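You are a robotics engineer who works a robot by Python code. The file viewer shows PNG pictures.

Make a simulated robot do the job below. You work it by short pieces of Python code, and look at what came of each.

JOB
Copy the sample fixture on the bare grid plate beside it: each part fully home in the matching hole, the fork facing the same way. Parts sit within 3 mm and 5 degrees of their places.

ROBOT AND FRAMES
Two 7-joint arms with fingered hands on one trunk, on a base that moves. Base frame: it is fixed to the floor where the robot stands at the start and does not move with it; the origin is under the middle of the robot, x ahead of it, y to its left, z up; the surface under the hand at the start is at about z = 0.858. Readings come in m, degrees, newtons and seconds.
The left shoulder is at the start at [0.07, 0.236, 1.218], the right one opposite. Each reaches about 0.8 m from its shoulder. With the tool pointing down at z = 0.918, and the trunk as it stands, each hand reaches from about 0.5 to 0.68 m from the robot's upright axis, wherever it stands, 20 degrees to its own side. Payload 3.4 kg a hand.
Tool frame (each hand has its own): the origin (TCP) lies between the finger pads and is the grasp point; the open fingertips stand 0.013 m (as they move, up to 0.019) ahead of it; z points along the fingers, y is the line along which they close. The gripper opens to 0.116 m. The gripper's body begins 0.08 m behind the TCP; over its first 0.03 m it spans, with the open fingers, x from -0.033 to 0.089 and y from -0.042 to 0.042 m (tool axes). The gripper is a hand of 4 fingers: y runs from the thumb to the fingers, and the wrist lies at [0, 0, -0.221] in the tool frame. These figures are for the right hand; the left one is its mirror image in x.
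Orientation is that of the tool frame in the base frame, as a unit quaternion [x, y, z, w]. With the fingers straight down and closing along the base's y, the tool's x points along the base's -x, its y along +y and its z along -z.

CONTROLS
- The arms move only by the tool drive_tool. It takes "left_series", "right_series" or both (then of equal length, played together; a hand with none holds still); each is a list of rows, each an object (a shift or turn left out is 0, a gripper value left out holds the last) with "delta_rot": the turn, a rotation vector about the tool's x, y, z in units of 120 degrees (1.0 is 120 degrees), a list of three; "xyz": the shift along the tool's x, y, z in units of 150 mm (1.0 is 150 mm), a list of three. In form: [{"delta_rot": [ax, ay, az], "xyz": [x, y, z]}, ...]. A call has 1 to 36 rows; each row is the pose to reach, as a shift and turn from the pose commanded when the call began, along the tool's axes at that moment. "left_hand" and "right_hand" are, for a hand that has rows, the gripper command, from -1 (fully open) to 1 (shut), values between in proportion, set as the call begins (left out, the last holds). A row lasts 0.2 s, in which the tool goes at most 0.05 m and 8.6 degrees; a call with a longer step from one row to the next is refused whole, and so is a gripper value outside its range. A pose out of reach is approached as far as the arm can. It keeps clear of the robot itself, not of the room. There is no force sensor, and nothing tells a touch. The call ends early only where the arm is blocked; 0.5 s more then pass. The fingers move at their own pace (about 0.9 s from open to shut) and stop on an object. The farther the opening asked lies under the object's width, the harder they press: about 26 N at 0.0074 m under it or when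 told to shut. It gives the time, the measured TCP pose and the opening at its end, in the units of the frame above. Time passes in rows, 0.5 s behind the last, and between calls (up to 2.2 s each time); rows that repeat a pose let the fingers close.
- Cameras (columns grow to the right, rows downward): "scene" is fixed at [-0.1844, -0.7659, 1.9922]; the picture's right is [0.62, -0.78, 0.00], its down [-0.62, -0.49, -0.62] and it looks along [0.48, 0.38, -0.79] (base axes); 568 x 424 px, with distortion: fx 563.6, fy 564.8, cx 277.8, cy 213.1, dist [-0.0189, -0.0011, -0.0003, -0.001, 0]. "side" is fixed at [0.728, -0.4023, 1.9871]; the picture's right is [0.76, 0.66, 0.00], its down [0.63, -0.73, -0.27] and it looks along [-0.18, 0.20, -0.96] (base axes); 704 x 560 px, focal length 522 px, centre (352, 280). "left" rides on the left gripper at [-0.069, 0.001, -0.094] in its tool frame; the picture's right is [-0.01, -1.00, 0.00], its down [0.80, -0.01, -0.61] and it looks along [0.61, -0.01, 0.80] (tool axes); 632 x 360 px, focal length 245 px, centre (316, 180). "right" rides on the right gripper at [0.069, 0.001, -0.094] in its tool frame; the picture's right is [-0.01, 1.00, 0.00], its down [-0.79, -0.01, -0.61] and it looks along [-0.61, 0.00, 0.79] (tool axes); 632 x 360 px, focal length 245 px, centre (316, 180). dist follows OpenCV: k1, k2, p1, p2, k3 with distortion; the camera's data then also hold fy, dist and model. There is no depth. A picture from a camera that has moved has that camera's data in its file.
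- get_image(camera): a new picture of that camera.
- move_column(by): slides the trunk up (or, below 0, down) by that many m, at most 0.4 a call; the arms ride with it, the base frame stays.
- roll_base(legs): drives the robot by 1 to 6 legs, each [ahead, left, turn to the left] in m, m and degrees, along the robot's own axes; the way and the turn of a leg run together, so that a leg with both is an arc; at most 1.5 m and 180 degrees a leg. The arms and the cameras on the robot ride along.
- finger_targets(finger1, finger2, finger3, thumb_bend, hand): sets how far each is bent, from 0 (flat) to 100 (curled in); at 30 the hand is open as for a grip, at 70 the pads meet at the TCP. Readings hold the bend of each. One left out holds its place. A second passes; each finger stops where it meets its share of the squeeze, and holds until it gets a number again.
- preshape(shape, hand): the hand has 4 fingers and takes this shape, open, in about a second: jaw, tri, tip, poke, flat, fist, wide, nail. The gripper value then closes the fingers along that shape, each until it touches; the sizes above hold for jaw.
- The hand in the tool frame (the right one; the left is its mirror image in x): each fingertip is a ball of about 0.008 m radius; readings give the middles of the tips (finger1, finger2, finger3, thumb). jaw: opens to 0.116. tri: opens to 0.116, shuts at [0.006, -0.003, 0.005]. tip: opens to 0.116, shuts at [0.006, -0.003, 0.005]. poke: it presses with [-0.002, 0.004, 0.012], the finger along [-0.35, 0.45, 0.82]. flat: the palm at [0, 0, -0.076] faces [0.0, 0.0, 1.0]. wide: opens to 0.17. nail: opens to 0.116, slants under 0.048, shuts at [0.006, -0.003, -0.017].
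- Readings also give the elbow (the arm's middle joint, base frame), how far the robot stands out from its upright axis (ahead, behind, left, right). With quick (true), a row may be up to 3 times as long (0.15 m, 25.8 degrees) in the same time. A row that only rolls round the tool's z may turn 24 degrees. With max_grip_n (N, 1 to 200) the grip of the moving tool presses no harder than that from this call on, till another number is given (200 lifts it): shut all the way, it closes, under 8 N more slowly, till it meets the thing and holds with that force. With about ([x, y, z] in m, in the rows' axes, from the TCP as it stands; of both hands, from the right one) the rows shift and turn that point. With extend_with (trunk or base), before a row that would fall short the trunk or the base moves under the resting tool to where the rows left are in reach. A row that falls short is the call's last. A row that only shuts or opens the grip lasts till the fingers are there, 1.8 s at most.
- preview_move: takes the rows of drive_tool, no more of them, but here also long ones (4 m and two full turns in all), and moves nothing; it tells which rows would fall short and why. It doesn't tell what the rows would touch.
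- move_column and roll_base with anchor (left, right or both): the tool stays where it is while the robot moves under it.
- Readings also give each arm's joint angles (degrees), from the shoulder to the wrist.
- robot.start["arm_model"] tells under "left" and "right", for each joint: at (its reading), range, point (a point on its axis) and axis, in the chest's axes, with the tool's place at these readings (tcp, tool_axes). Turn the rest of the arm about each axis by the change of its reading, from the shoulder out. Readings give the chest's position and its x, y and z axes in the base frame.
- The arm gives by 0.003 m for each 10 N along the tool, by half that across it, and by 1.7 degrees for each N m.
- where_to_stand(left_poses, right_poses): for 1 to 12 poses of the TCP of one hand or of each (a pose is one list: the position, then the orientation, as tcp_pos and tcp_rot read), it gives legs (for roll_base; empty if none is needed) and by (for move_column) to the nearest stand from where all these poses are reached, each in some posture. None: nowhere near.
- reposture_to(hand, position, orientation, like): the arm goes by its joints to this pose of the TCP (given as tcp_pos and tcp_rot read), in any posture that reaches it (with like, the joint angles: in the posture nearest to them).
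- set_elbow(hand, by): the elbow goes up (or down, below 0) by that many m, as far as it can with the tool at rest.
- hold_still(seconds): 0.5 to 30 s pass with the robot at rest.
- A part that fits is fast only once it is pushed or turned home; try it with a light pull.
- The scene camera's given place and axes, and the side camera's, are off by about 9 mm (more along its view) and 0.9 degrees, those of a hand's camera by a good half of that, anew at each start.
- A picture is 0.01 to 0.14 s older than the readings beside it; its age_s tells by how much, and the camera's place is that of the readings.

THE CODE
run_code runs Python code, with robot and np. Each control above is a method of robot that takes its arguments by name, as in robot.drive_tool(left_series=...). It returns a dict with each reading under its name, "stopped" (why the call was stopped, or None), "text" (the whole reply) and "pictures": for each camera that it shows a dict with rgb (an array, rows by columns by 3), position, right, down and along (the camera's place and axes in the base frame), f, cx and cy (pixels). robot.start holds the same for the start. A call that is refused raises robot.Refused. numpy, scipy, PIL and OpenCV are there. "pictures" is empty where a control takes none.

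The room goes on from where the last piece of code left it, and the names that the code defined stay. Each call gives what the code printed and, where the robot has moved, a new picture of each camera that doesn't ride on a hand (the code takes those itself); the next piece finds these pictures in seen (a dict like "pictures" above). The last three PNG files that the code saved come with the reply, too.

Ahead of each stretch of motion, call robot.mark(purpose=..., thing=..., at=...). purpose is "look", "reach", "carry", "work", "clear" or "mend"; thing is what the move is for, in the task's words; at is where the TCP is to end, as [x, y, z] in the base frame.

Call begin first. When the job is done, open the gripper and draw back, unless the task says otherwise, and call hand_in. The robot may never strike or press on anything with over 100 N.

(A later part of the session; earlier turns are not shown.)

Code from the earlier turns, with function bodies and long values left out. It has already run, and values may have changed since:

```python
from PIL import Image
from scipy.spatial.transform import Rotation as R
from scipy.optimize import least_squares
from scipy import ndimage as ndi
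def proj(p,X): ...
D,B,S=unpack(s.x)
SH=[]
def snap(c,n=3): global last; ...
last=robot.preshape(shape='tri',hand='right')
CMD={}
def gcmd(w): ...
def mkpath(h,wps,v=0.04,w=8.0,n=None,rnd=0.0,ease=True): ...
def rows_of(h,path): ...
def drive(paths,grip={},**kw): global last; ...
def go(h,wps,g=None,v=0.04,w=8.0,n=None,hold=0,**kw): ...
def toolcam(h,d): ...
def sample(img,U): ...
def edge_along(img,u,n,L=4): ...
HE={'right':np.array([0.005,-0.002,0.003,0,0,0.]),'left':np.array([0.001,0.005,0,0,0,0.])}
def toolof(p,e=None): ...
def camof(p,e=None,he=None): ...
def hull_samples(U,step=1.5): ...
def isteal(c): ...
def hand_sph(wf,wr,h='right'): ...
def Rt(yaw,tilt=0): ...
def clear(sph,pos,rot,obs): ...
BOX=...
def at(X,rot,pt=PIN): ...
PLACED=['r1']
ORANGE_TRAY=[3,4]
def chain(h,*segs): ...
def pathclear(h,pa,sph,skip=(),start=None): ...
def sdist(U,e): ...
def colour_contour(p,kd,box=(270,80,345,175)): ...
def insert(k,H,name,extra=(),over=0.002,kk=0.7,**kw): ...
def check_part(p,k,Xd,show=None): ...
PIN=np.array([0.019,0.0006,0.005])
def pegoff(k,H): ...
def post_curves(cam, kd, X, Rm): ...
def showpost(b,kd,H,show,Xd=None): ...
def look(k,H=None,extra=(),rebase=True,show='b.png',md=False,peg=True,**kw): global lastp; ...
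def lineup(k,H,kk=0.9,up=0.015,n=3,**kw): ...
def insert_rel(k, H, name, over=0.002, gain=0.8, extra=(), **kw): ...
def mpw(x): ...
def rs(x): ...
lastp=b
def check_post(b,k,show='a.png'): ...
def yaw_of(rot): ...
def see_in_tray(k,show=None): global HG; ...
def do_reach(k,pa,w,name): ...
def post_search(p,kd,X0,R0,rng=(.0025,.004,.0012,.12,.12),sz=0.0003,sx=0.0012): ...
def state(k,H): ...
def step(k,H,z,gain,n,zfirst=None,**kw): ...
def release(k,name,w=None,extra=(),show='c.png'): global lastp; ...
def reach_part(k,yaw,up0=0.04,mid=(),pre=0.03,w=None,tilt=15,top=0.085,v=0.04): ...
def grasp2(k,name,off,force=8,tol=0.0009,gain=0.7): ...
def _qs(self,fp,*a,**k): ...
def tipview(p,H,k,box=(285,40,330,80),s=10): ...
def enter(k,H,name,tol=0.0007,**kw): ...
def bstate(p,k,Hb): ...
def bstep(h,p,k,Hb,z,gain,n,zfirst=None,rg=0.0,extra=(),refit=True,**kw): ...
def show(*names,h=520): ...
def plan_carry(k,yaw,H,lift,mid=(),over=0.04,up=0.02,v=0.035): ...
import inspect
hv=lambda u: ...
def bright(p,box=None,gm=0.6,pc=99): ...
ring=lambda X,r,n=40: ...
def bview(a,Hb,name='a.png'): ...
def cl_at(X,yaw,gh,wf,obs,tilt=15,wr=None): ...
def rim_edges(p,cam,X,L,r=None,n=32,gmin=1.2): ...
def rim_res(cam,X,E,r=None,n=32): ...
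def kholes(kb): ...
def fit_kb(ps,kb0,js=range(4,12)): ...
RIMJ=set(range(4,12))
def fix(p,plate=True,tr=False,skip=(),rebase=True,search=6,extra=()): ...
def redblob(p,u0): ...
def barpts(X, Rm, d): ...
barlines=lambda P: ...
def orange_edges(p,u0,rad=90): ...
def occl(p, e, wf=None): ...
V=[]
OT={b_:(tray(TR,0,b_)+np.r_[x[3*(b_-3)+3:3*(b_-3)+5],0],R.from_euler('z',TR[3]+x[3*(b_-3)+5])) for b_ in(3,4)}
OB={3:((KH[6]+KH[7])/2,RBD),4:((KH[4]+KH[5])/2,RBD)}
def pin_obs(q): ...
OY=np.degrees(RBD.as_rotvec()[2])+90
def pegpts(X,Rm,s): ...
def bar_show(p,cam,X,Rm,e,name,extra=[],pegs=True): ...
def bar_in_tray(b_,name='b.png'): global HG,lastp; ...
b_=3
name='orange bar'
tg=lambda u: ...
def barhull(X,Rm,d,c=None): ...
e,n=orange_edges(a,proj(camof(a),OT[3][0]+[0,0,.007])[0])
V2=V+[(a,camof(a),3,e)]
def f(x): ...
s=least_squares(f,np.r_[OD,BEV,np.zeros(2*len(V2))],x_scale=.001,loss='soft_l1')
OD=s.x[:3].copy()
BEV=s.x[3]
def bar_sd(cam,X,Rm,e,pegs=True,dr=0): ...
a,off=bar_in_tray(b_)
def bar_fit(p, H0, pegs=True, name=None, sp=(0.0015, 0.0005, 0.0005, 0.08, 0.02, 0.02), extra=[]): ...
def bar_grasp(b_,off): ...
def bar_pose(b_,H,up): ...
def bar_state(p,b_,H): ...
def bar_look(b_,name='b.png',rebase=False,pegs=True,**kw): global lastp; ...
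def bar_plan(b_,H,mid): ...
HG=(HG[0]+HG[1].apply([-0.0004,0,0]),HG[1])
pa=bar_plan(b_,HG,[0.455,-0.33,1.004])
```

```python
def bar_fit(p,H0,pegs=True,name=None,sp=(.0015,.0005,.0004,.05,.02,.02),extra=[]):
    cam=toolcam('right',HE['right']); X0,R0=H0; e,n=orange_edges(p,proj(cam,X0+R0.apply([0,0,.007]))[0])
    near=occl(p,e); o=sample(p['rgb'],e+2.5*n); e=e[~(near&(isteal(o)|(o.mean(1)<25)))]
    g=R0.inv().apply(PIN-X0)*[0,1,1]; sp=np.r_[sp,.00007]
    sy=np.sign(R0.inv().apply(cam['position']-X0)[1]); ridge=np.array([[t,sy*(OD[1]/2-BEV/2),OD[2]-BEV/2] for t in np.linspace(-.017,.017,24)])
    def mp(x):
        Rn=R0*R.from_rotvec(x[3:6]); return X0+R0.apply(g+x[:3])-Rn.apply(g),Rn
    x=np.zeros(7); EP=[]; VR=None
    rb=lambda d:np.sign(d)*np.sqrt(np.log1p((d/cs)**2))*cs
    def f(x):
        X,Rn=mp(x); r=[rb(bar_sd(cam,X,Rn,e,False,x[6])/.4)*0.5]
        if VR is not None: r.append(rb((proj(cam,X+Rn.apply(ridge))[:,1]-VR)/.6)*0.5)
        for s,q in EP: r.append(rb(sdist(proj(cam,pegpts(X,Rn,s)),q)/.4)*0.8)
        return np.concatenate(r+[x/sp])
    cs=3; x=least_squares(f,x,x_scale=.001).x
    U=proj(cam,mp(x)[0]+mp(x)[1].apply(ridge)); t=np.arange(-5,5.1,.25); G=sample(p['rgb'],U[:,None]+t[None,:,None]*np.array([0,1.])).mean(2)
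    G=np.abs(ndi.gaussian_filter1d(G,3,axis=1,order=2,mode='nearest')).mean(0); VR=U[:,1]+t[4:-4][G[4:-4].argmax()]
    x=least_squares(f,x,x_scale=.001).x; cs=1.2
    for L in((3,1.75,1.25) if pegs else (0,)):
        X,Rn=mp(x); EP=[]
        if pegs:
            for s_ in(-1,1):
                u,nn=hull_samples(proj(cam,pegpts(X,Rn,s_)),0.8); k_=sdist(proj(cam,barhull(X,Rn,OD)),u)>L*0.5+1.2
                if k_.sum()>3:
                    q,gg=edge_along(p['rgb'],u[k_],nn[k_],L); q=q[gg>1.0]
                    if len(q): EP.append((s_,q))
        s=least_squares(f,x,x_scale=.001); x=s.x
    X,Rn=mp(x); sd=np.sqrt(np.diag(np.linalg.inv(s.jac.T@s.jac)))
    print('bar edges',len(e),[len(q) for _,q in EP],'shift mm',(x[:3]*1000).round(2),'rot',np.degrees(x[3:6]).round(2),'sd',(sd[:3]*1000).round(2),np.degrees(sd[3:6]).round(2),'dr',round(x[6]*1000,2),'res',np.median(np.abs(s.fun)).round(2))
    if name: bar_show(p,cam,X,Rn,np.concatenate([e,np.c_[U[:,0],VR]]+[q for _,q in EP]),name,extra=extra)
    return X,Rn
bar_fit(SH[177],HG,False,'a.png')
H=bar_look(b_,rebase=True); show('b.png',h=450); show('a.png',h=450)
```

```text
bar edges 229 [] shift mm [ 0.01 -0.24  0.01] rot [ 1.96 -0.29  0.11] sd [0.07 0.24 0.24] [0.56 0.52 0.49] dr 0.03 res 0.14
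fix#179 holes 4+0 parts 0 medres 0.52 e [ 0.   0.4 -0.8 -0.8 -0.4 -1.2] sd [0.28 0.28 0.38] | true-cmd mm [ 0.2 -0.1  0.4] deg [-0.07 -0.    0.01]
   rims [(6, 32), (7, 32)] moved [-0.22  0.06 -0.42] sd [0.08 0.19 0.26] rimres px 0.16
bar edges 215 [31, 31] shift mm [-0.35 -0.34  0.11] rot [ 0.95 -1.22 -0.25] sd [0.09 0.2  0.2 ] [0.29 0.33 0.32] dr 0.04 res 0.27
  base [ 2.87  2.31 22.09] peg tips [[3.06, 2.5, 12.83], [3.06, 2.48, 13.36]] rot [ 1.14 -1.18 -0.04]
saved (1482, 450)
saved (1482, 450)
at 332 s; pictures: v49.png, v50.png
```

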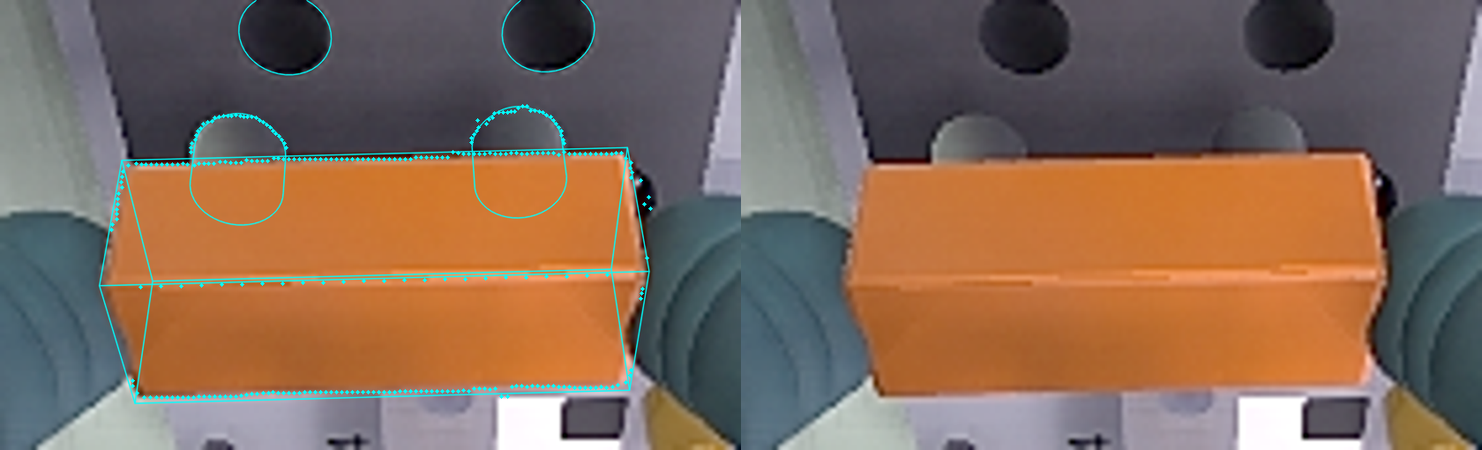

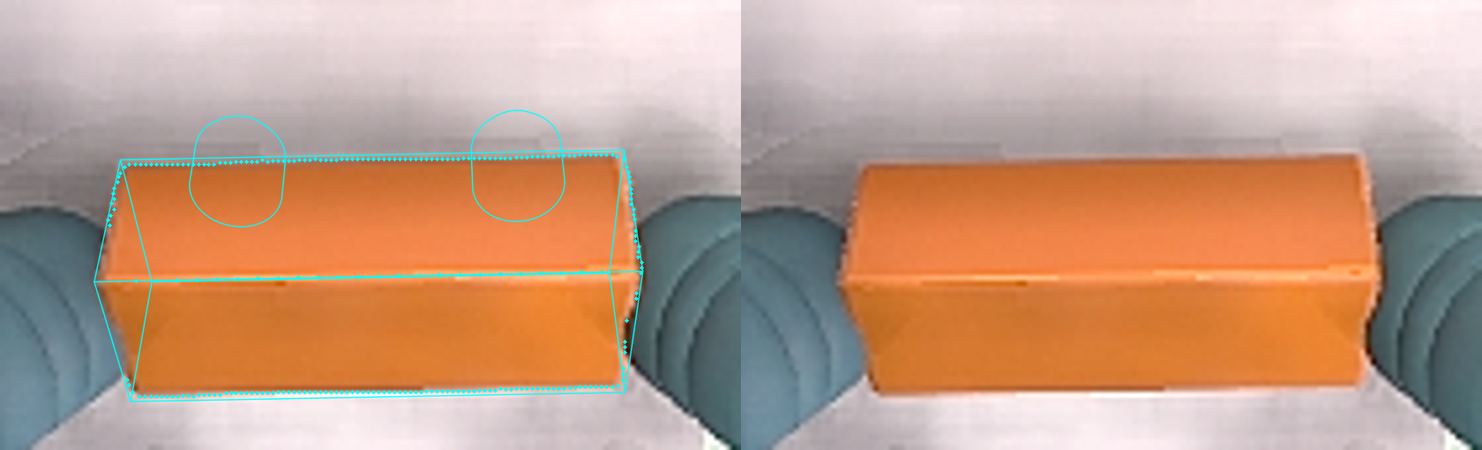

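```python
def bar_step(b_,H,z,gain,n,zfirst=None,rg=0.0,**kw):
    base,tips,rv=bar_state(lastp,b_,H); p0,r0=CMD['right']; r1=R.from_rotvec(-rv*rg)*r0; t=H[0]+H[1].apply([0,0,-.009])
    f=lambda u:(p0+np.r_[-tips.mean(0)[:2]*gain,u-base[2]]+r0.apply(t)-r1.apply(t),r1)
    pa=chain('right',([f(zfirst)],dict(n=1)),([f(z)],dict(n=n))) if zfirst is not None else mkpath('right',[f(z)],n=n)
    drive({'right':pa}); return bar_look(b_,**kw)
def bar_enter(b_,H):
    robot.mark(purpose='work',thing=name,at=[float(v) for v in bar_pose(b_,H,0)[0]])
    err=lambda H:np.linalg.norm(bar_state(lastp,b_,H)[1][:,:2],axis=1).max(); zz=lambda H:bar_state(lastp,b_,H)[0][2]
    H=bar_step(b_,H,0.0145,0.85,2,zfirst=zz(H)-0.002,rg=0.5)
    if err(H)>0.0007: H=bar_step(b_,H,min(0.0125,zz(H)-0.001),0.75,2,rg=0.3)
    if err(H)>0.0011: print('NOT LINED UP'); return H,False
    H=bar_step(b_,H,0.007,0.65,4,zfirst=min(zz(H)-0.0007,0.0125),name='c.png',pegs=False)
    return H,True
H,ok=bar_enter(b_,H); show('b.png',h=450)
if ok: show('c.png',h=450)
```

```text
right t=332.9 at [ 0.4875 -0.1365  0.9789] err_mm [ 0.6 -1.5 -1.1] rot [-0.1  0.4  0. ] w=0.0347 
fix#180 holes 5+0 parts 0 medres 0.31 e [-1.2  0.1 -0.4 -0.6  1.   0.3] sd [0.26 0.22 0.28] | true-cmd mm [-1.1 -1.2 -1.6] deg [-0.11  0.35  0.01]
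   rims [(6, 15), (7, 17)] moved [-0.1  -0.12 -0.01] sd [0.09 0.19 0.26] rimres px 0.13
bar edges 213 [31, 31] shift mm [-0.25 -0.52  0.21] rot [ 1.2  -0.77 -0.02] sd [0.09 0.2  0.2 ] [0.27 0.32 0.31] dr 0.07 res 0.22
  base [-0.89 -1.21 12.98] peg tips [[-0.92, -1.14, 4.01], [-0.92, -1.06, 3.95]] rot [0.7  0.21 0.18]
right t=333.7 at [ 0.4875 -0.1368  0.9786] err_mm [-0.1 -2.8 -0.4] rot [0.2 0.3 0. ] w=0.0347 
fix#181 holes 5+0 parts 0 medres 0.24 e [-0.3  0.4 -0.7 -0.1  0.6  0.3] sd [0.25 0.22 0.27] | true-cmd mm [-0.9 -1.6 -1.2] deg [0.14 0.3  0.04]
   rims [(6, 15), (7, 16)] moved [ 0.   -0.15  0.08] sd [0.09 0.19 0.26] rimres px 0.09
bar edges 210 [31, 31] shift mm [-0.25 -0.39  0.08] rot [ 0.99 -0.88  0.02] sd [0.1 0.2 0.2] [0.28 0.34 0.32] dr 0.08 res 0.22
  base [ 0.11 -0.58 12.27] peg tips [[0.12, -0.54, 3.25], [0.11, -0.45, 3.28]] rot [ 0.53 -0.03  0.21]
right t=335.1 at [ 0.4865 -0.1362  0.9729] err_mm [-1.  -2.5 -0.8] rot [0.2 0.2 0. ] w=0.0347 
fix#182 holes 4+0 parts 0 medres 0.24 e [ 0.   0.  -0.3 -0.5  0.5 -0.4] sd [0.26 0.21 0.26] | true-cmd mm [-1.3 -2.3 -1.3] deg [0.16 0.25 0.04]
bar edges 200 [] shift mm [-0.25 -0.35  0.33] rot [ 3.59 -0.73 -0.23] sd [0.13 0.25 0.25] [0.59 0.69 0.62] dr 0.11 res 0.2
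  base [-0.46 -0.41  7.12] peg tips [[-0.51, 0.09, -1.86], [-0.51, 0.07, -1.88]] rot [ 3.1   0.34 -0.04]
saved (1482, 450)
saved (1482, 450)
at 335 s; pictures: scene, side, v51.png, v52.png
```

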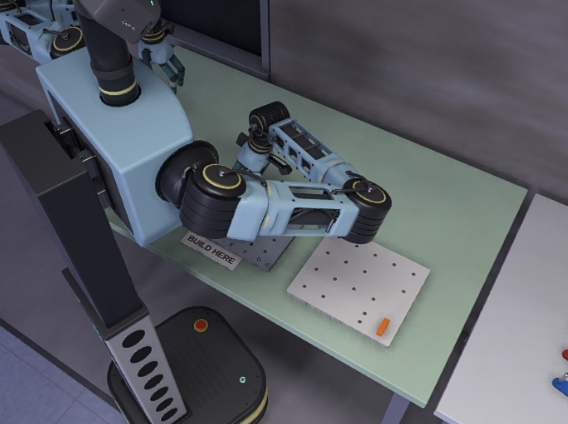

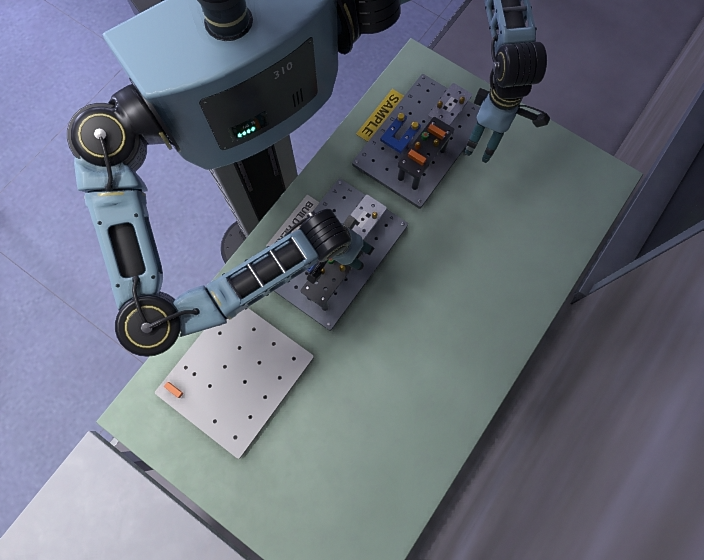

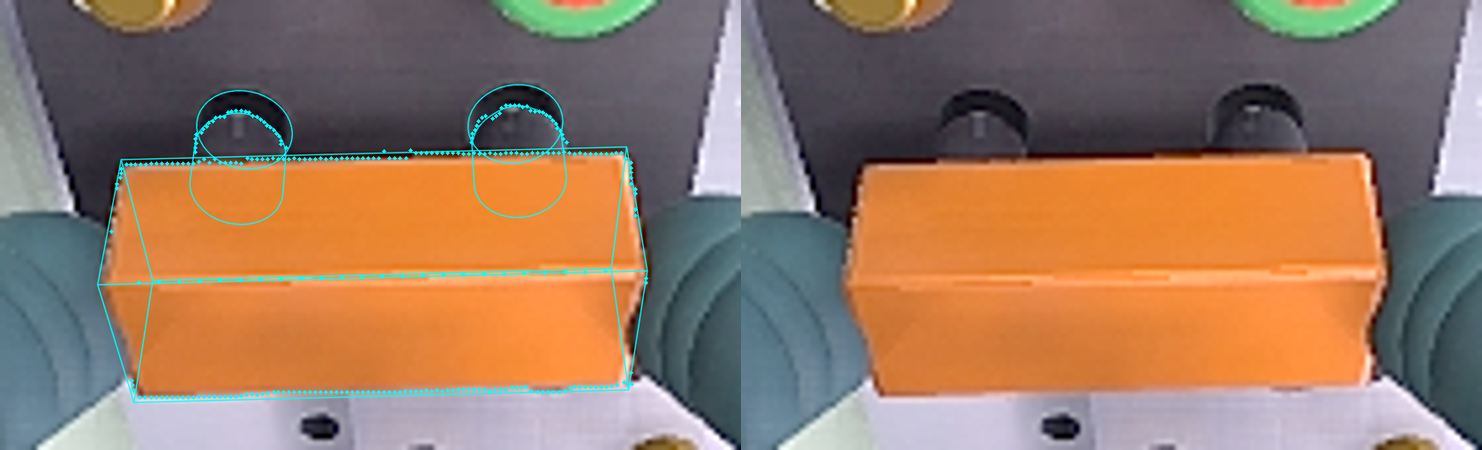

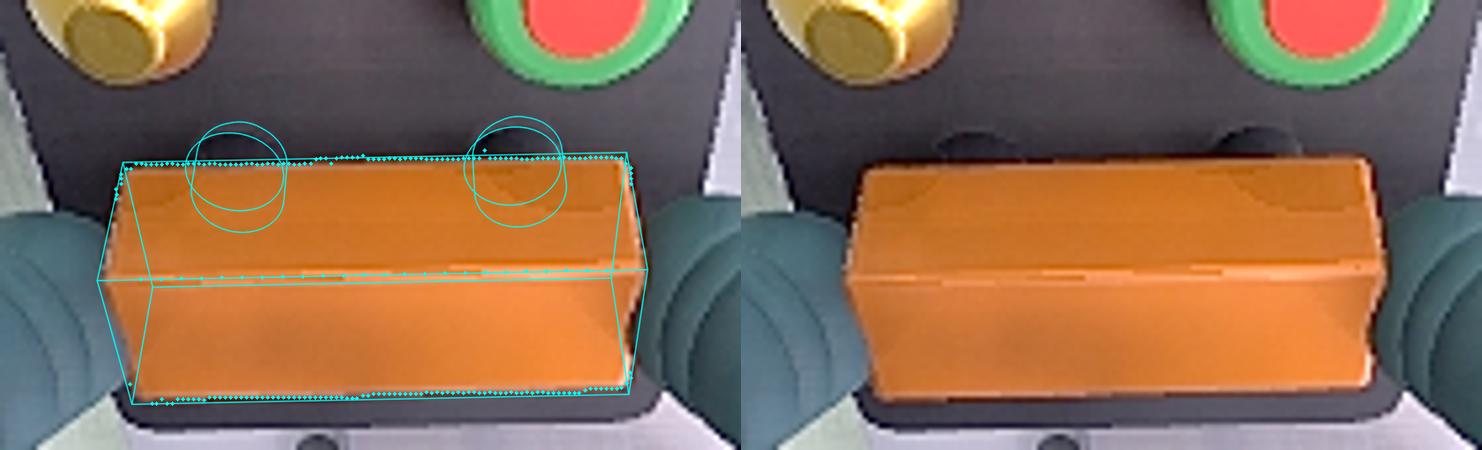

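```python
CMD['right']=(CMD['right'][0]+[0,0.0005,0],CMD['right'][1])
H=bar_step(b_,H,0.0004,0.5,3,pegs=False)
def bar_release(b_):
    global lastp
    robot.mark(purpose='clear',thing=name,at=[float(v) for v in CMD['right'][0]+[0,0,0.04]])
    go('right',[CMD['right']],g=gcmd(0.05),n=1)
    p=snap('right'); fix(p); lastp=p; pos,rot=toolof(p); H0=(rot.inv().apply(OB[b_][0]-pos),rot.inv()*OB[b_][1])
    H=bar_fit(p,H0,False,'c.png',sp=(.001,.0004,.002,.02,.02,.02)); base,tips,rv=bar_state(p,b_,H); print('  released: base',(base*1000).round(2),'rot',np.degrees(rv).round(2))
    BOX['o%d'%b_]=('b',OB[b_][0],np.array([.02,.0065]),0.014,B[3]); PLACED.append('o%d'%b_)
if bar_state(lastp,b_,H)[0][2]<0.0018:
    RIMJ-={6,7}; bar_release(b_); show('c.png',h=450)
show('b.png',h=450)
```

```text
right t=336.0 at [ 0.4866 -0.1374  0.967 ] err_mm [-1.2 -4.2  0. ] rot [0.2 0.2 0. ] w=0.035 
fix#183 holes 3+0 parts 0 medres 0.15 e [ 0.5  0.5  0.1  0.4 -0.3 -0.4] sd [0.27 0.29 0.36] | true-cmd mm [-1.5 -3.6  0. ] deg [0.22 0.19 0.03]
bar edges 201 [] shift mm [-0.12 -0.15  0.44] rot [ 4.01 -0.6   0.45] sd [0.13 0.25 0.25] [0.59 0.7  0.64] dr 0.09 res 0.24
  base [-0.26 -0.91  1.79] peg tips [[-0.32, -0.48, -7.17], [-0.35, -0.22, -7.21]] rot [3.58 0.46 0.63]
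right t=337.3 at [ 0.4866 -0.1363  0.9662] err_mm [-1.2 -3.1 -0.8] rot [0.2 0.2 0. ] w=0.0493 
fix#184 holes 3+0 parts 0 medres 0.25 e [-0.4 -0.6 -0.4 -0.6  0.3 -0. ] sd [0.27 0.28 0.36] | true-cmd mm [-1.6 -3.  -1. ] deg [0.14 0.25 0.05]
bar edges 272 [] shift mm [-0.42 -0.25 -0.01] rot [-0.28  0.05 -0.09] sd [0.05 0.24 0.25] [0.53 0.5  0.5 ] dr 0.1 res 0.3
  released: base [-0.4  -0.33 -0.01] rot [-0.29  0.02 -0.09]
saved (1482, 450)
saved (1482, 450)
at 337 s; pictures: scene, side, v53.png, v54.png
```

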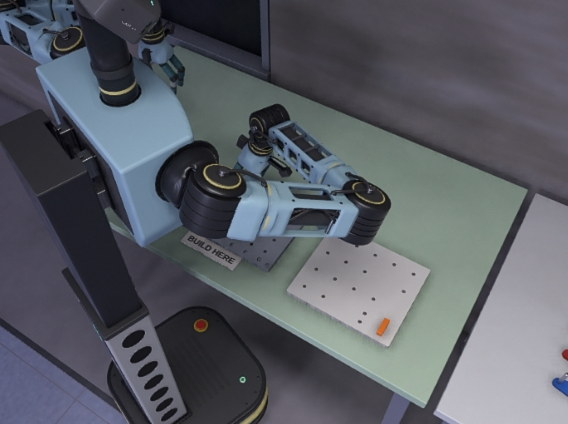

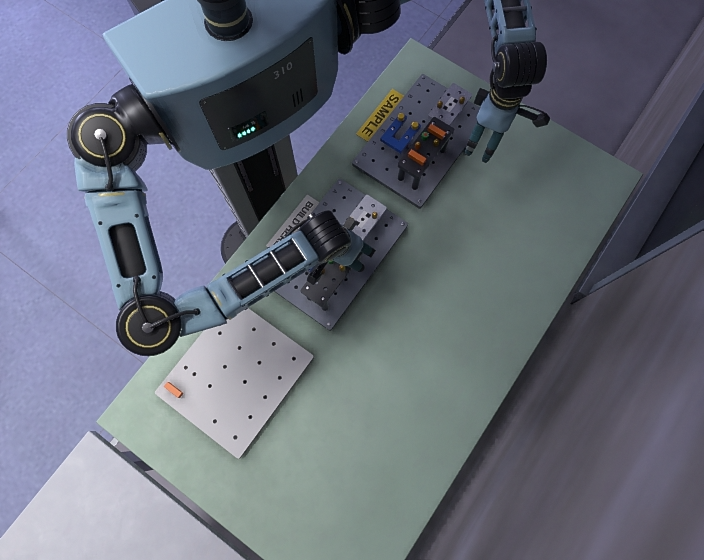

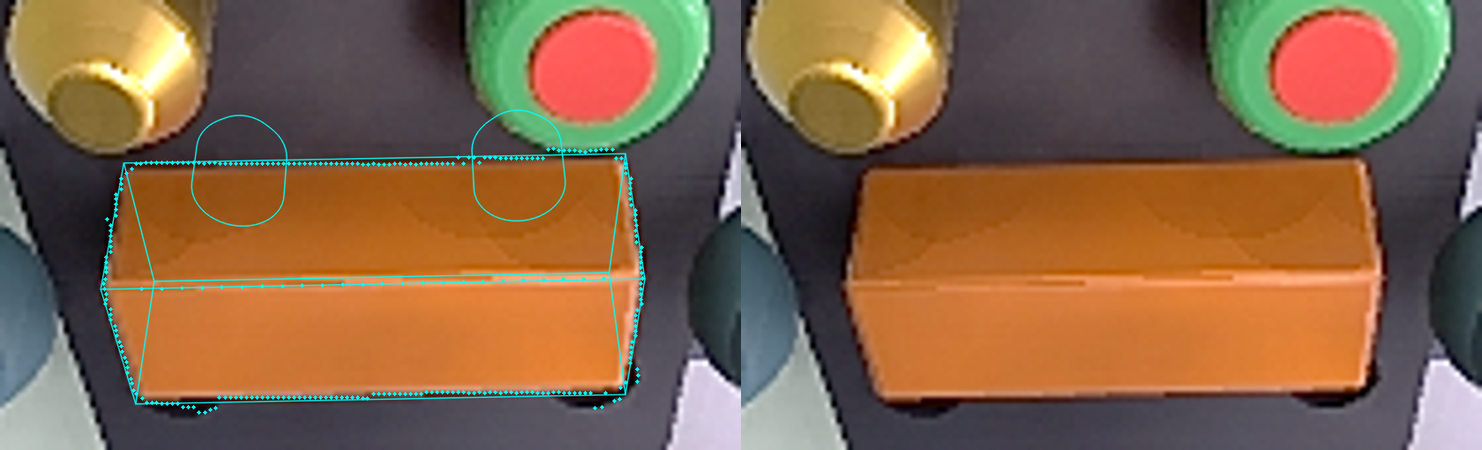

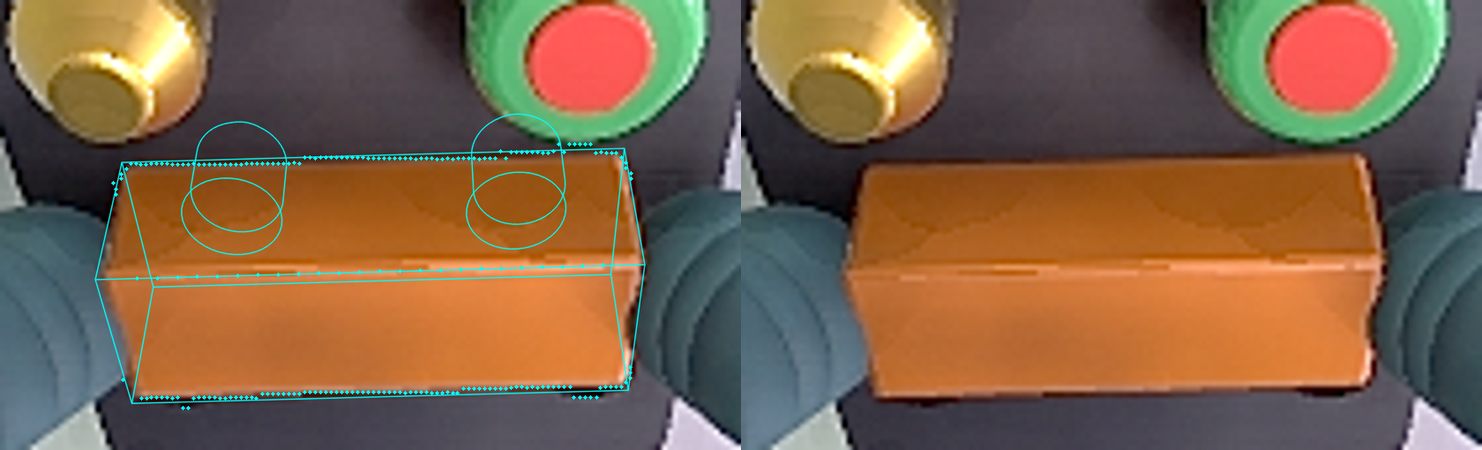

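```python
obs=sum([pin_obs(q) for q in('g','b3','b4')],[])+[BOX['o3']]
for tilt in(18,22,25,28,31):
    rot=Rt(OY,tilt); pos,_=at(OB[4][0]+[0,0,.0085],rot)
    print(tilt,[round(clear(hand_sph(wf,wr),pos,rot,obs)*1000,1) for wf,wr in((.037,.022),(.037,.025),(.037,.028),(.05,.05))])
b_=4; rot=Rt(np.degrees(OT[b_][1].as_rotvec()[2])+90,28); X=OT[b_][0]; p0,r0=CMD['right']; tg=lambda u:at(X+[0,0,0.0084+u],rot)
pa=chain('right',([(p0+[0,0,0.03],None)],dict(v=0.015,ease=False)),([(np.array([0.45,-0.33,0.995]),Rt(96,23)),tg(0.05)],dict(v=0.04,ease=False)),([tg(0.024)],dict(v=0.016,ease=False)),([tg(0.016)],dict(n=2)))
pathclear('right',pa+[tg(0)],hand_sph(.05,.05),skip=['o4','blackb']); print(len(pa),pa[-1][0])
r=robot.preview_move(right_series=rows_of('right',pa+[tg(0)])); print(r['text'][:600])
stand=(0.1857,-0.0895,-13.7,0.09); q=np.array(last['right_joints']) if 'right_joints' in last else None; print(q,[k_ for k_ in last if 'right' in k_])
```

```text
18 [np.float64(0.7), np.float64(1.1), np.float64(1.8), np.float64(8.8)]
22 [np.float64(1.0), np.float64(1.6), np.float64(2.3), np.float64(9.6)]
25 [np.float64(1.5), np.float64(2.0), np.float64(2.7), np.float64(10.1)]
28 [np.float64(2.3), np.float64(2.7), np.float64(3.3), np.float64(10.6)]
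31 [np.float64(3.2), np.float64(3.6), np.float64(4.2), np.float64(11.1)]
  clearance mm [  5  11  13  18  29  34  49  66  92 123 156 191 227 264 291 291 291 291 291]
18 [ 0.3975 -0.5793  0.9022]
every row is in reach
right fingertips at the last pose, as now bent (base frame): [[0.366, -0.597, 0.875], [0.362, -0.564, 0.893], [0.427, -0.557, 0.892], [0.431, -0.59, 0.876]]
None ['right_tcp_pos', 'right_tcp_rot', 'right_width', 'right_shape', 'right_bend', 'right_fingertips', 'right_joint angles', 'right_elbow', "right joints allow a turn about the tool's z of"]
at 337 s; pictures: scene, side
```

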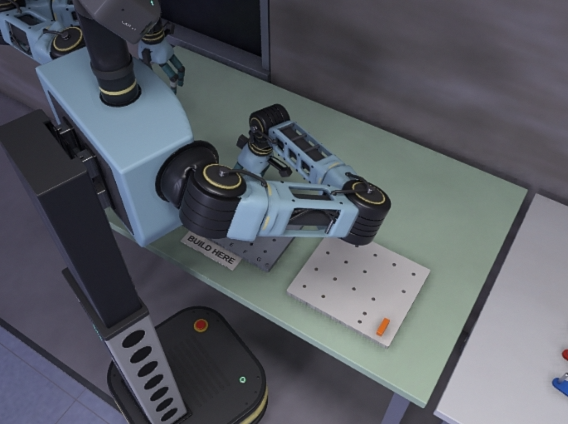

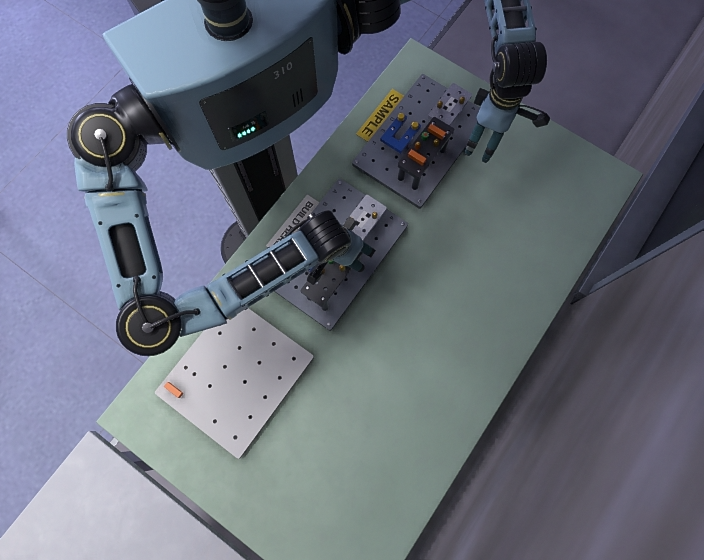

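```python
rot=Rt(np.degrees(OT[b_][1].as_rotvec()[2])+90,20); tg=lambda u:at(X+[0,0,0.0084+u],rot)
pa=chain('right',([(p0+[0,0,0.03],None)],dict(v=0.015,ease=False)),([(np.array([0.45,-0.33,0.995]),Rt(96,19)),tg(0.05)],dict(v=0.04,ease=False)),([tg(0.024)],dict(v=0.016,ease=False)),([tg(0.016)],dict(n=2)))
pathclear('right',pa+[tg(0)],hand_sph(.05,.05),skip=['o4','blackb'])
robot.mark(purpose='reach',thing=name,at=[float(v) for v in tg(0)[0]])
drive({'right':pa})
OEX=[OT[3][0]+OT[3][1].apply([s*.012,0,0]) for s in(-1,1)]
a,off=bar_in_tray(b_); Image.fromarray(a['rgb']).save('a.png'); show('b.png',h=450); show('a.png',h=600); print(last['right_bend'])
```

```text
clearance mm [  5  11  14  18  28  33  48  65  91 121 154 189 225 262 289 289 289 289 289]
right t=342.1 at [ 0.3972 -0.576   0.9006] err_mm [-0.1  1.6  0.6] rot [-0.2 -0.1 -0.2] w=0.0495 
fix#185 holes 8+8 parts 0 medres 0.62 e [ 0.1 -0.2  0.4 -3.4  0.5 -0.5] sd [0.13 0.12 0.15] | true-cmd mm [-0.2  1.8  1.4] deg [-0.43 -0.06 -0.23]
  bar edges 249 shift [-0.24  0.42] res 0.32 | bar-pinch mm [  0.64  -1.24 -17.55] tool [ 1.22 -0.51 -0.43] yaw diff 0.18
saved (1482, 450)
saved (1053, 600)
[53.0, 53.0, 53.0, 53.0]
at 342 s; pictures: scene, side, v55.png, v56.png
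```

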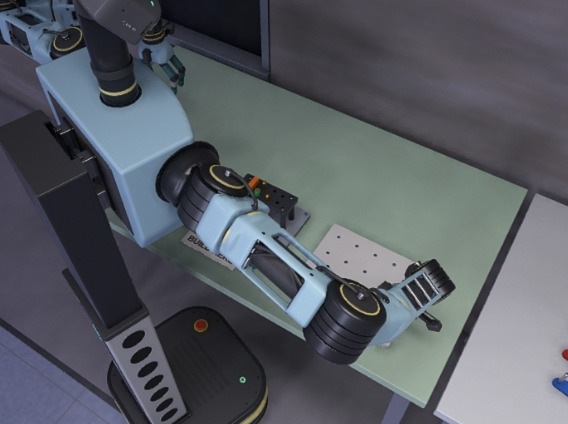

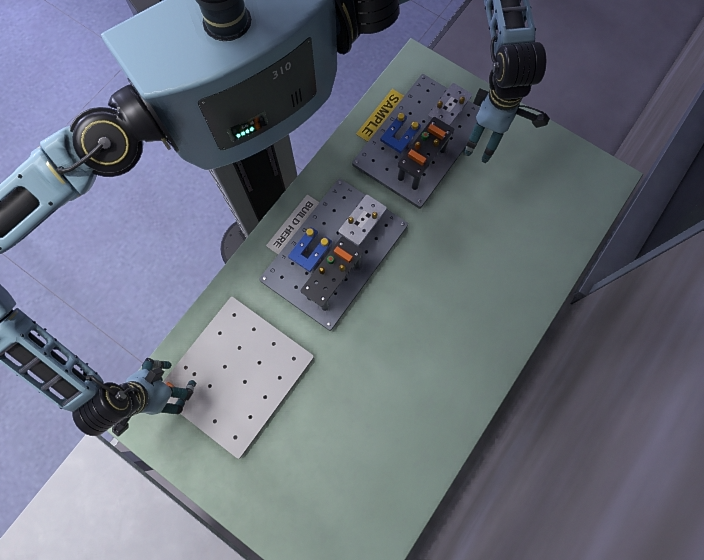

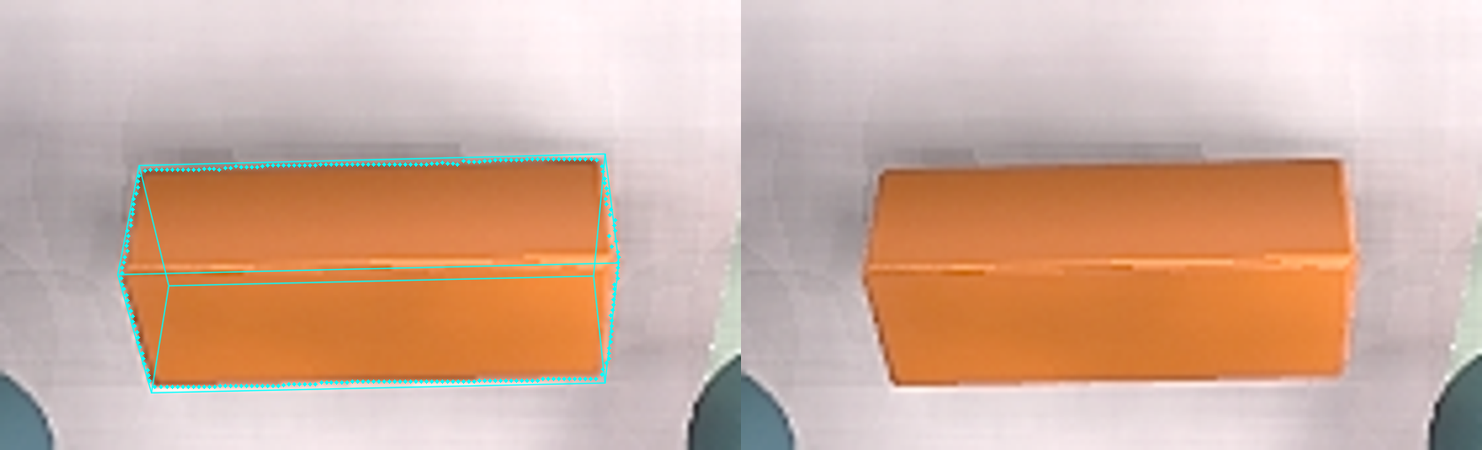

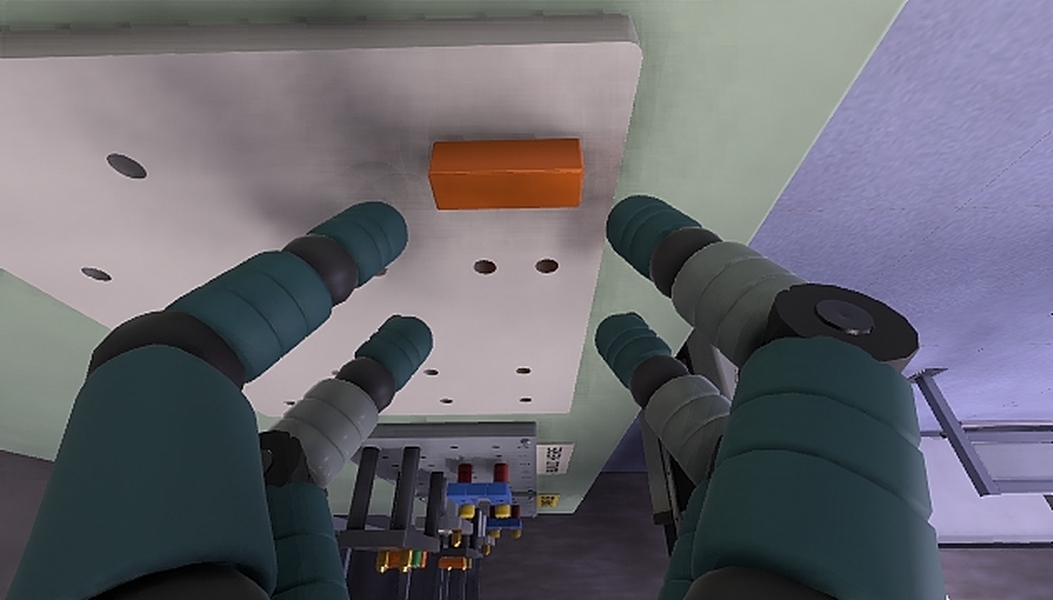

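```python
p0,r0=CMD['right']; o=off*[.75,.75,1]
go('right',[(p0+o*[1,1,.4],None),(p0+o,None)],v=0.006)
a,off=bar_in_tray(b_); t=CMD['right'][1].inv().apply(off*[1,1,0])
if abs(t[0])>0.0015 or abs(t[1])>0.0013 or off[2]<-0.0018:
    go('right',[(CMD['right'][0]+off,None)],n=1); a,off=bar_in_tray(b_)
last=robot.finger_targets(finger1=62,thumb_bend=62,hand='right'); print(last['right_bend'],last['right_fingertips'],last['stopped'],last['right_width'])
b=snap('right'); H=bar_fit(b,HG,pegs=False,name='a.png'); show('a.png',h=450)
```

```text
right t=343.2 at [ 0.399  -0.5788  0.8849] err_mm [ 1.2 -0.3  2.4] rot [-0.1 -0.  -0.2] w=0.0495 
fix#186 holes 6+10 parts 0 medres 0.41 e [-1.3  1.  -0.6 -3.   0.3 -0.7] sd [0.11 0.12 0.13] | true-cmd mm [-0.5  0.5  1.7] deg [-0.26 -0.04 -0.19]
  bar edges 266 shift [-0.18  0.26] res 0.31 | bar-pinch mm [ 0.51  0.79 -0.22] tool [-0.69 -0.59  0.25] yaw diff 0.15
[57.0, 53.0, 53.0, 57.0] [[0.0194, 0.0273, 0.0054], [-0.0196, 0.0333, 0.0038], [-0.0191, -0.0339, 0.0051], [0.0175, -0.0277, 0.0046]] None 0.0402
bar edges 231 [] shift mm [ 0.22 -0.44 -0.5 ] rot [ 2.41 -0.01 -0.26] sd [0.07 0.24 0.23] [0.57 0.57 0.56] dr -0.02 res 0.16
saved (1482, 450)
at 344 s; pictures: scene, side, v57.png
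```

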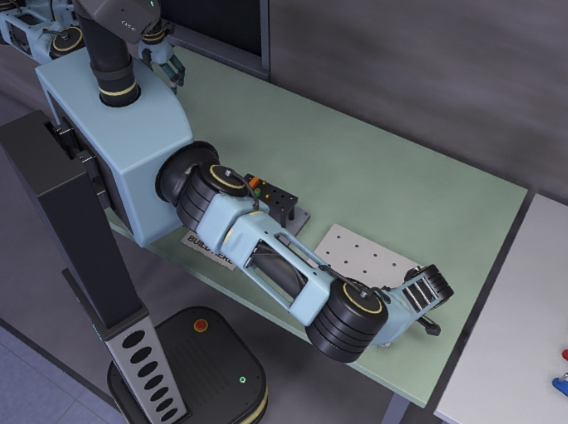

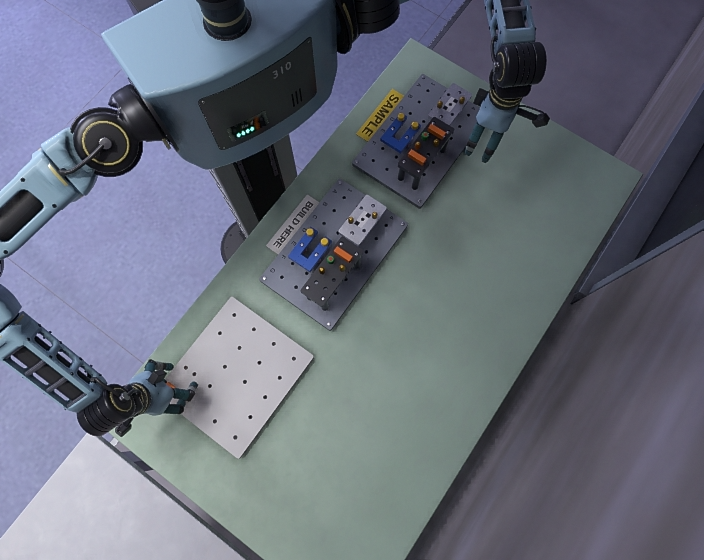

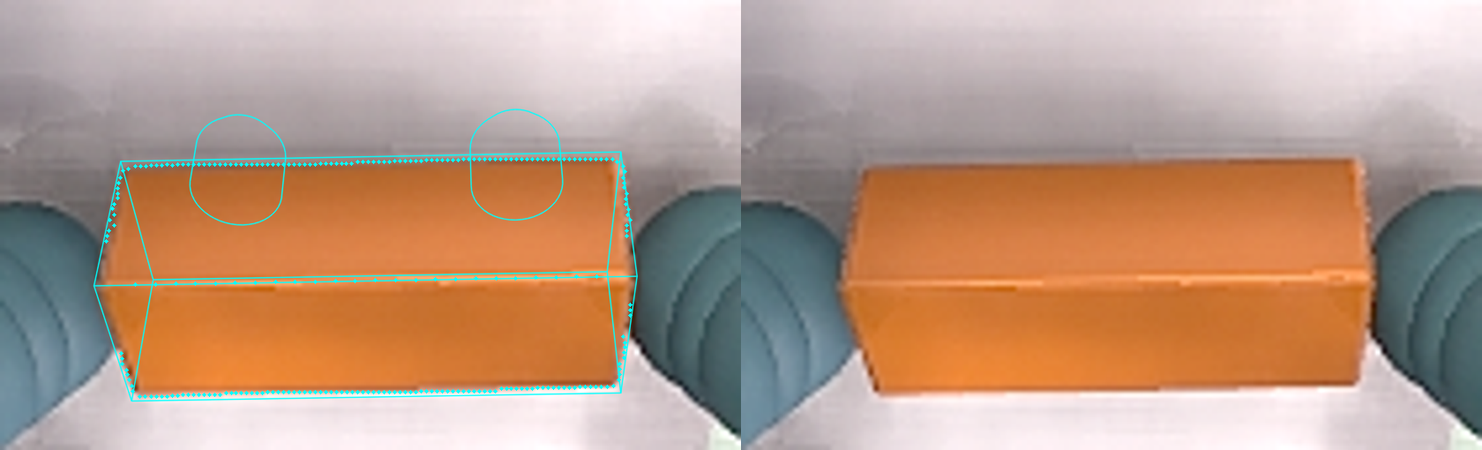

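```python
ORANGE_TRAY.remove(4)
HG=(HG[0]+HG[1].apply([0.0002,0,0]),HG[1])
pa=bar_plan(b_,HG,[0.455,-0.36,1.0]); pathclear('right',pa[-4:]+[bar_pose(b_,HG,0)],hand_sph(.039,.05),skip=['blackb'],start=pa[-5])
robot.mark(purpose='carry',thing=name,at=[float(v) for v in bar_pose(b_,HG,0)[0]])
drive({'right':pa[:2]}); print(last['right_fingertips'])
b=snap('right'); H=bar_fit(b,HG,pegs=True,name='a.png'); d=np.linalg.norm(H[0]-HG[0]); print(d)
if d<0.0015 and abs(last['right_fingertips'][0][1]-last['right_fingertips'][3][1]-0.054)<0.003:
    drive({'right':pa[2:]}); H=bar_look(b_,rebase=True); Image.fromarray(lastp['rgb']).save('c.png'); show('b.png',h=450); show('c.png',h=600)
else: show('a.png',h=450)
```

```text
clearance mm [284 284 284 258 226 194 163 133 106  84  64  54  45  41  35  23  20  18]
  clearance mm [319 319 319 293 260 228 196 165 135 107  79  52  35  33  26  16  15  12]
  clearance mm [35 23 20 18  7]
right t=345.1 at [ 0.3965 -0.5794  0.899 ] err_mm [-1.3 -0.9  0.5] rot [-0.3 -0.  -0.1] w=0.0382 
[[0.02, 0.0269, 0.0062], [-0.0196, 0.0333, 0.0038], [-0.0191, -0.0339, 0.0051], [0.0181, -0.0258, 0.0068]]
bar edges 217 [33, 33] shift mm [-1.04 -0.54 -0.89] rot [ 0.88 -0.9  -0.46] sd [0.09 0.2  0.19] [0.28 0.31 0.32] dr -0.09 res 0.23
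0.0013217279341698593
right t=349.3 at [ 0.4931 -0.2156  0.9888] err_mm [-0.5  1.2  0.8] rot [-0.2  0.3 -0.2] w=0.0381 
fix#189 holes 5+0 parts 0 medres 0.31 e [ 0.1 -0.2 -0.9 -0.5 -0.6  0.4] sd [0.25 0.16 0.36] | true-cmd mm [-0.9  1.7  0.1] deg [-0.33  0.15 -0.19]
   rims [(4, 29), (5, 27)] moved [-0.03 -0.12  0.07] sd [0.08 0.18 0.23] rimres px 0.14
bar edges 410 [32, 33] shift mm [-0.81 -1.01 -0.51] rot [ 1.17 -0.61 -0.22] sd [0.11 0.21 0.19] [0.28 0.36 0.35] dr 0.03 res 0.54
  base [-1.72  0.58 21.74] peg tips [[-1.67, 0.81, 12.65], [-1.65, 0.63, 12.83]] rot [ 0.91 -0.35 -0.43]
saved (1482, 450)
saved (1053, 600)
at 349 s; pictures: scene, side, v58.png, v59.png
```

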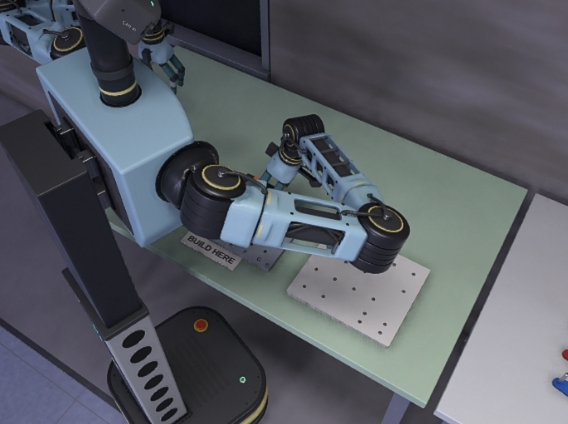

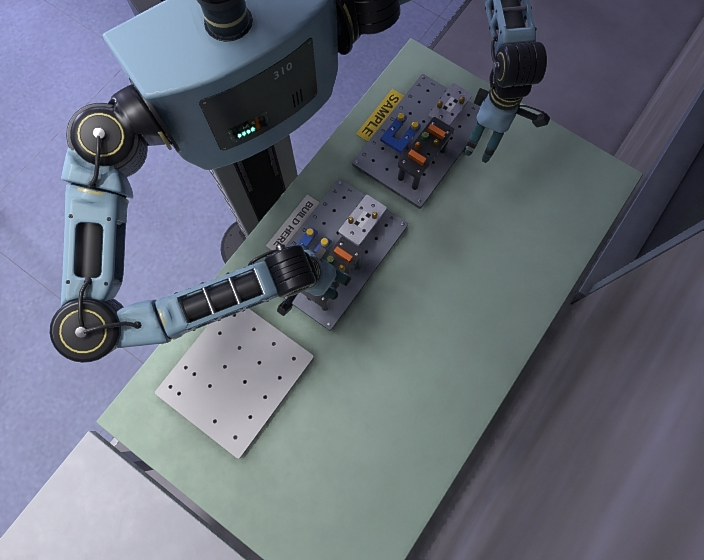

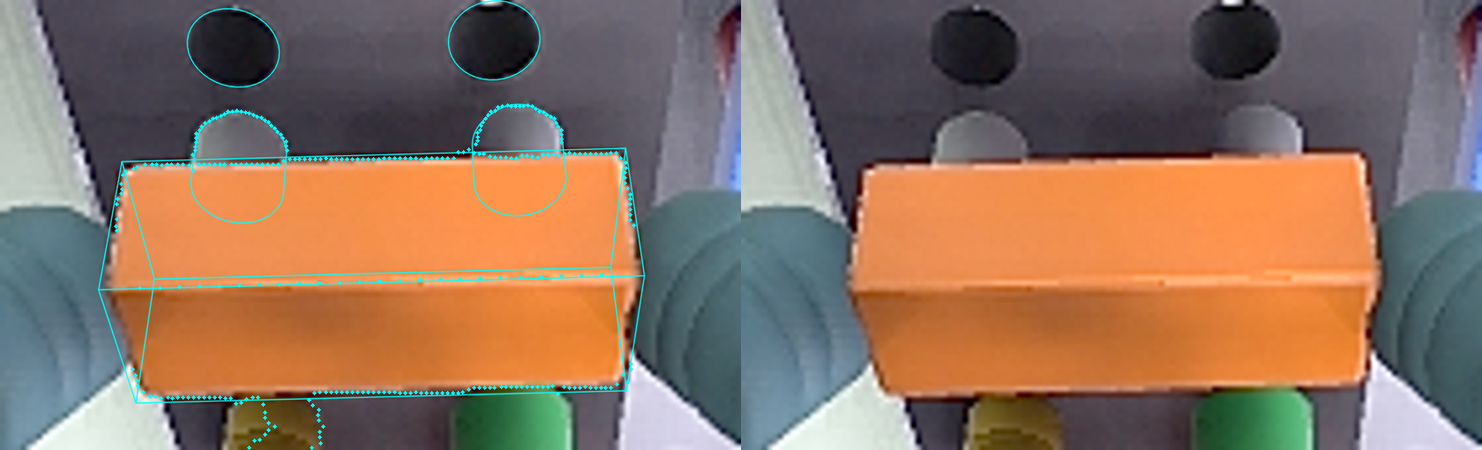

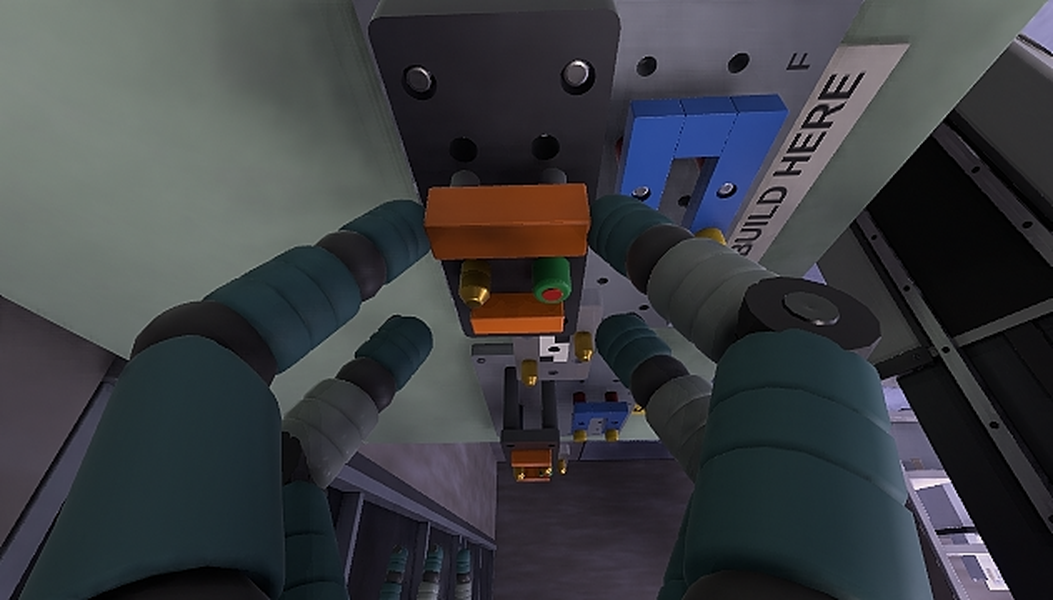

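```python
src=inspect.getsource(bar_fit).replace("    g=R0.inv()","    e=e[np.abs(bar_sd(cam,X0,R0,e,False))<3.5]\n    g=R0.inv()",1); exec(src)
HG=(HG[0]+HG[1].apply([-0.0008,-0.0008,-0.0007]),HG[1])
H=bar_look(b_)
H,ok=bar_enter(b_,H); show('b.png',h=450)
if ok: show('c.png',h=450)
```

```text
fix#190 holes 5+0 parts 0 medres 0.31 e [ 0.1 -0.2 -0.9 -0.6 -0.6  0.4] sd [0.25 0.16 0.36] | true-cmd mm [ 0.   0.1 -0.1] deg [-0.02  0.01  0.02]
   rims [(4, 29), (5, 27)] moved [-0.05 -0.12  0.07] sd [0.08 0.17 0.23] rimres px 0.13
bar edges 211 [32, 33] shift mm [-0.   -0.18  0.11] rot [ 1.22 -0.61 -0.23] sd [0.1  0.21 0.19] [0.28 0.34 0.33] dr 0.02 res 0.27
  base [-1.71  0.64 21.65] peg tips [[-1.67, 0.89, 12.56], [-1.65, 0.7, 12.74]] rot [ 0.96 -0.34 -0.44]
right t=350.4 at [ 0.495  -0.2171  0.9836] err_mm [ 0.9 -1.5  2.7] rot [ 0.1 -0.3  0.2] w=0.0381 
fix#191 holes 4+0 parts 0 medres 0.40 e [-0.7  0.3 -0.9 -0.6 -0.1  1.8] sd [0.25 0.19 0.36] | true-cmd mm [ 0.6 -0.9  1.2] deg [ 0.07 -0.3   0.3 ]
   rims [(4, 24), (5, 20)] moved [-0.13 -0.27  0.12] sd [0.09 0.2  0.25] rimres px 0.16
bar edges 205 [33, 33] shift mm [ 0.08  0.02 -0.11] rot [ 0.88 -0.51 -0.06] sd [0.09 0.21 0.19] [0.28 0.32 0.31] dr 0.03 res 0.25
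  base [ 0.42 -0.96 15.57] peg tips [[0.49, -0.96, 6.48], [0.49, -0.89, 6.67]] rot [ 0.24 -0.44  0.17]
right t=351.2 at [ 0.495  -0.2172  0.9785] err_mm [ 1.2 -2.3  0.7] rot [ 0.3 -0.5  0.1] w=0.0381 
fix#192 holes 4+0 parts 0 medres 0.32 e [-0.5  0.2 -0.5 -0.5  0.4  2.1] sd [0.24 0.19 0.35] | true-cmd mm [ 0.1 -1.6  0.4] deg [ 0.28 -0.43  0.24]
   rims [(5, 16)] moved [ 0.04 -0.14  0.07] sd [0.14 0.23 0.32] rimres px 0.19
bar edges 194 [33, 33] shift mm [ 0.06 -0.   -0.11] rot [ 1.16 -0.33  0.11] sd [0.13 0.2  0.19] [0.28 0.42 0.4 ] dr 0.08 res 0.31
  base [-0.3  -0.74 11.58] peg tips [[-0.27, -0.7, 2.53], [-0.28, -0.59, 2.63]] rot [ 0.62 -0.19  0.28]
right t=352.5 at [ 0.4947 -0.2167  0.9739] err_mm [ 0.7 -2.3  0.7] rot [ 0.3 -0.5  0.1] w=0.0381 
fix#193 holes 5+0 parts 0 medres 0.61 e [-0.5  0.4 -0.7 -1.5  0.3  1.2] sd [0.24 0.16 0.34] | true-cmd mm [ 0.5 -1.8 -0.4] deg [ 0.19 -0.43  0.19]
bar edges 195 [] shift mm [ 0.22 -0.26  0.18] rot [0.72 0.13 0.5 ] sd [0.13 0.26 0.25] [0.59 0.71 0.68] dr 0.08 res 0.27
  base [ 0.41 -0.68  6.44] peg tips [[0.39, -0.81, -2.51], [0.36, -0.55, -2.6]] rot [0.03 0.23 0.64]
saved (1482, 450)
saved (1482, 450)
at 352 s; pictures: scene, side, v60.png, v61.png
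```

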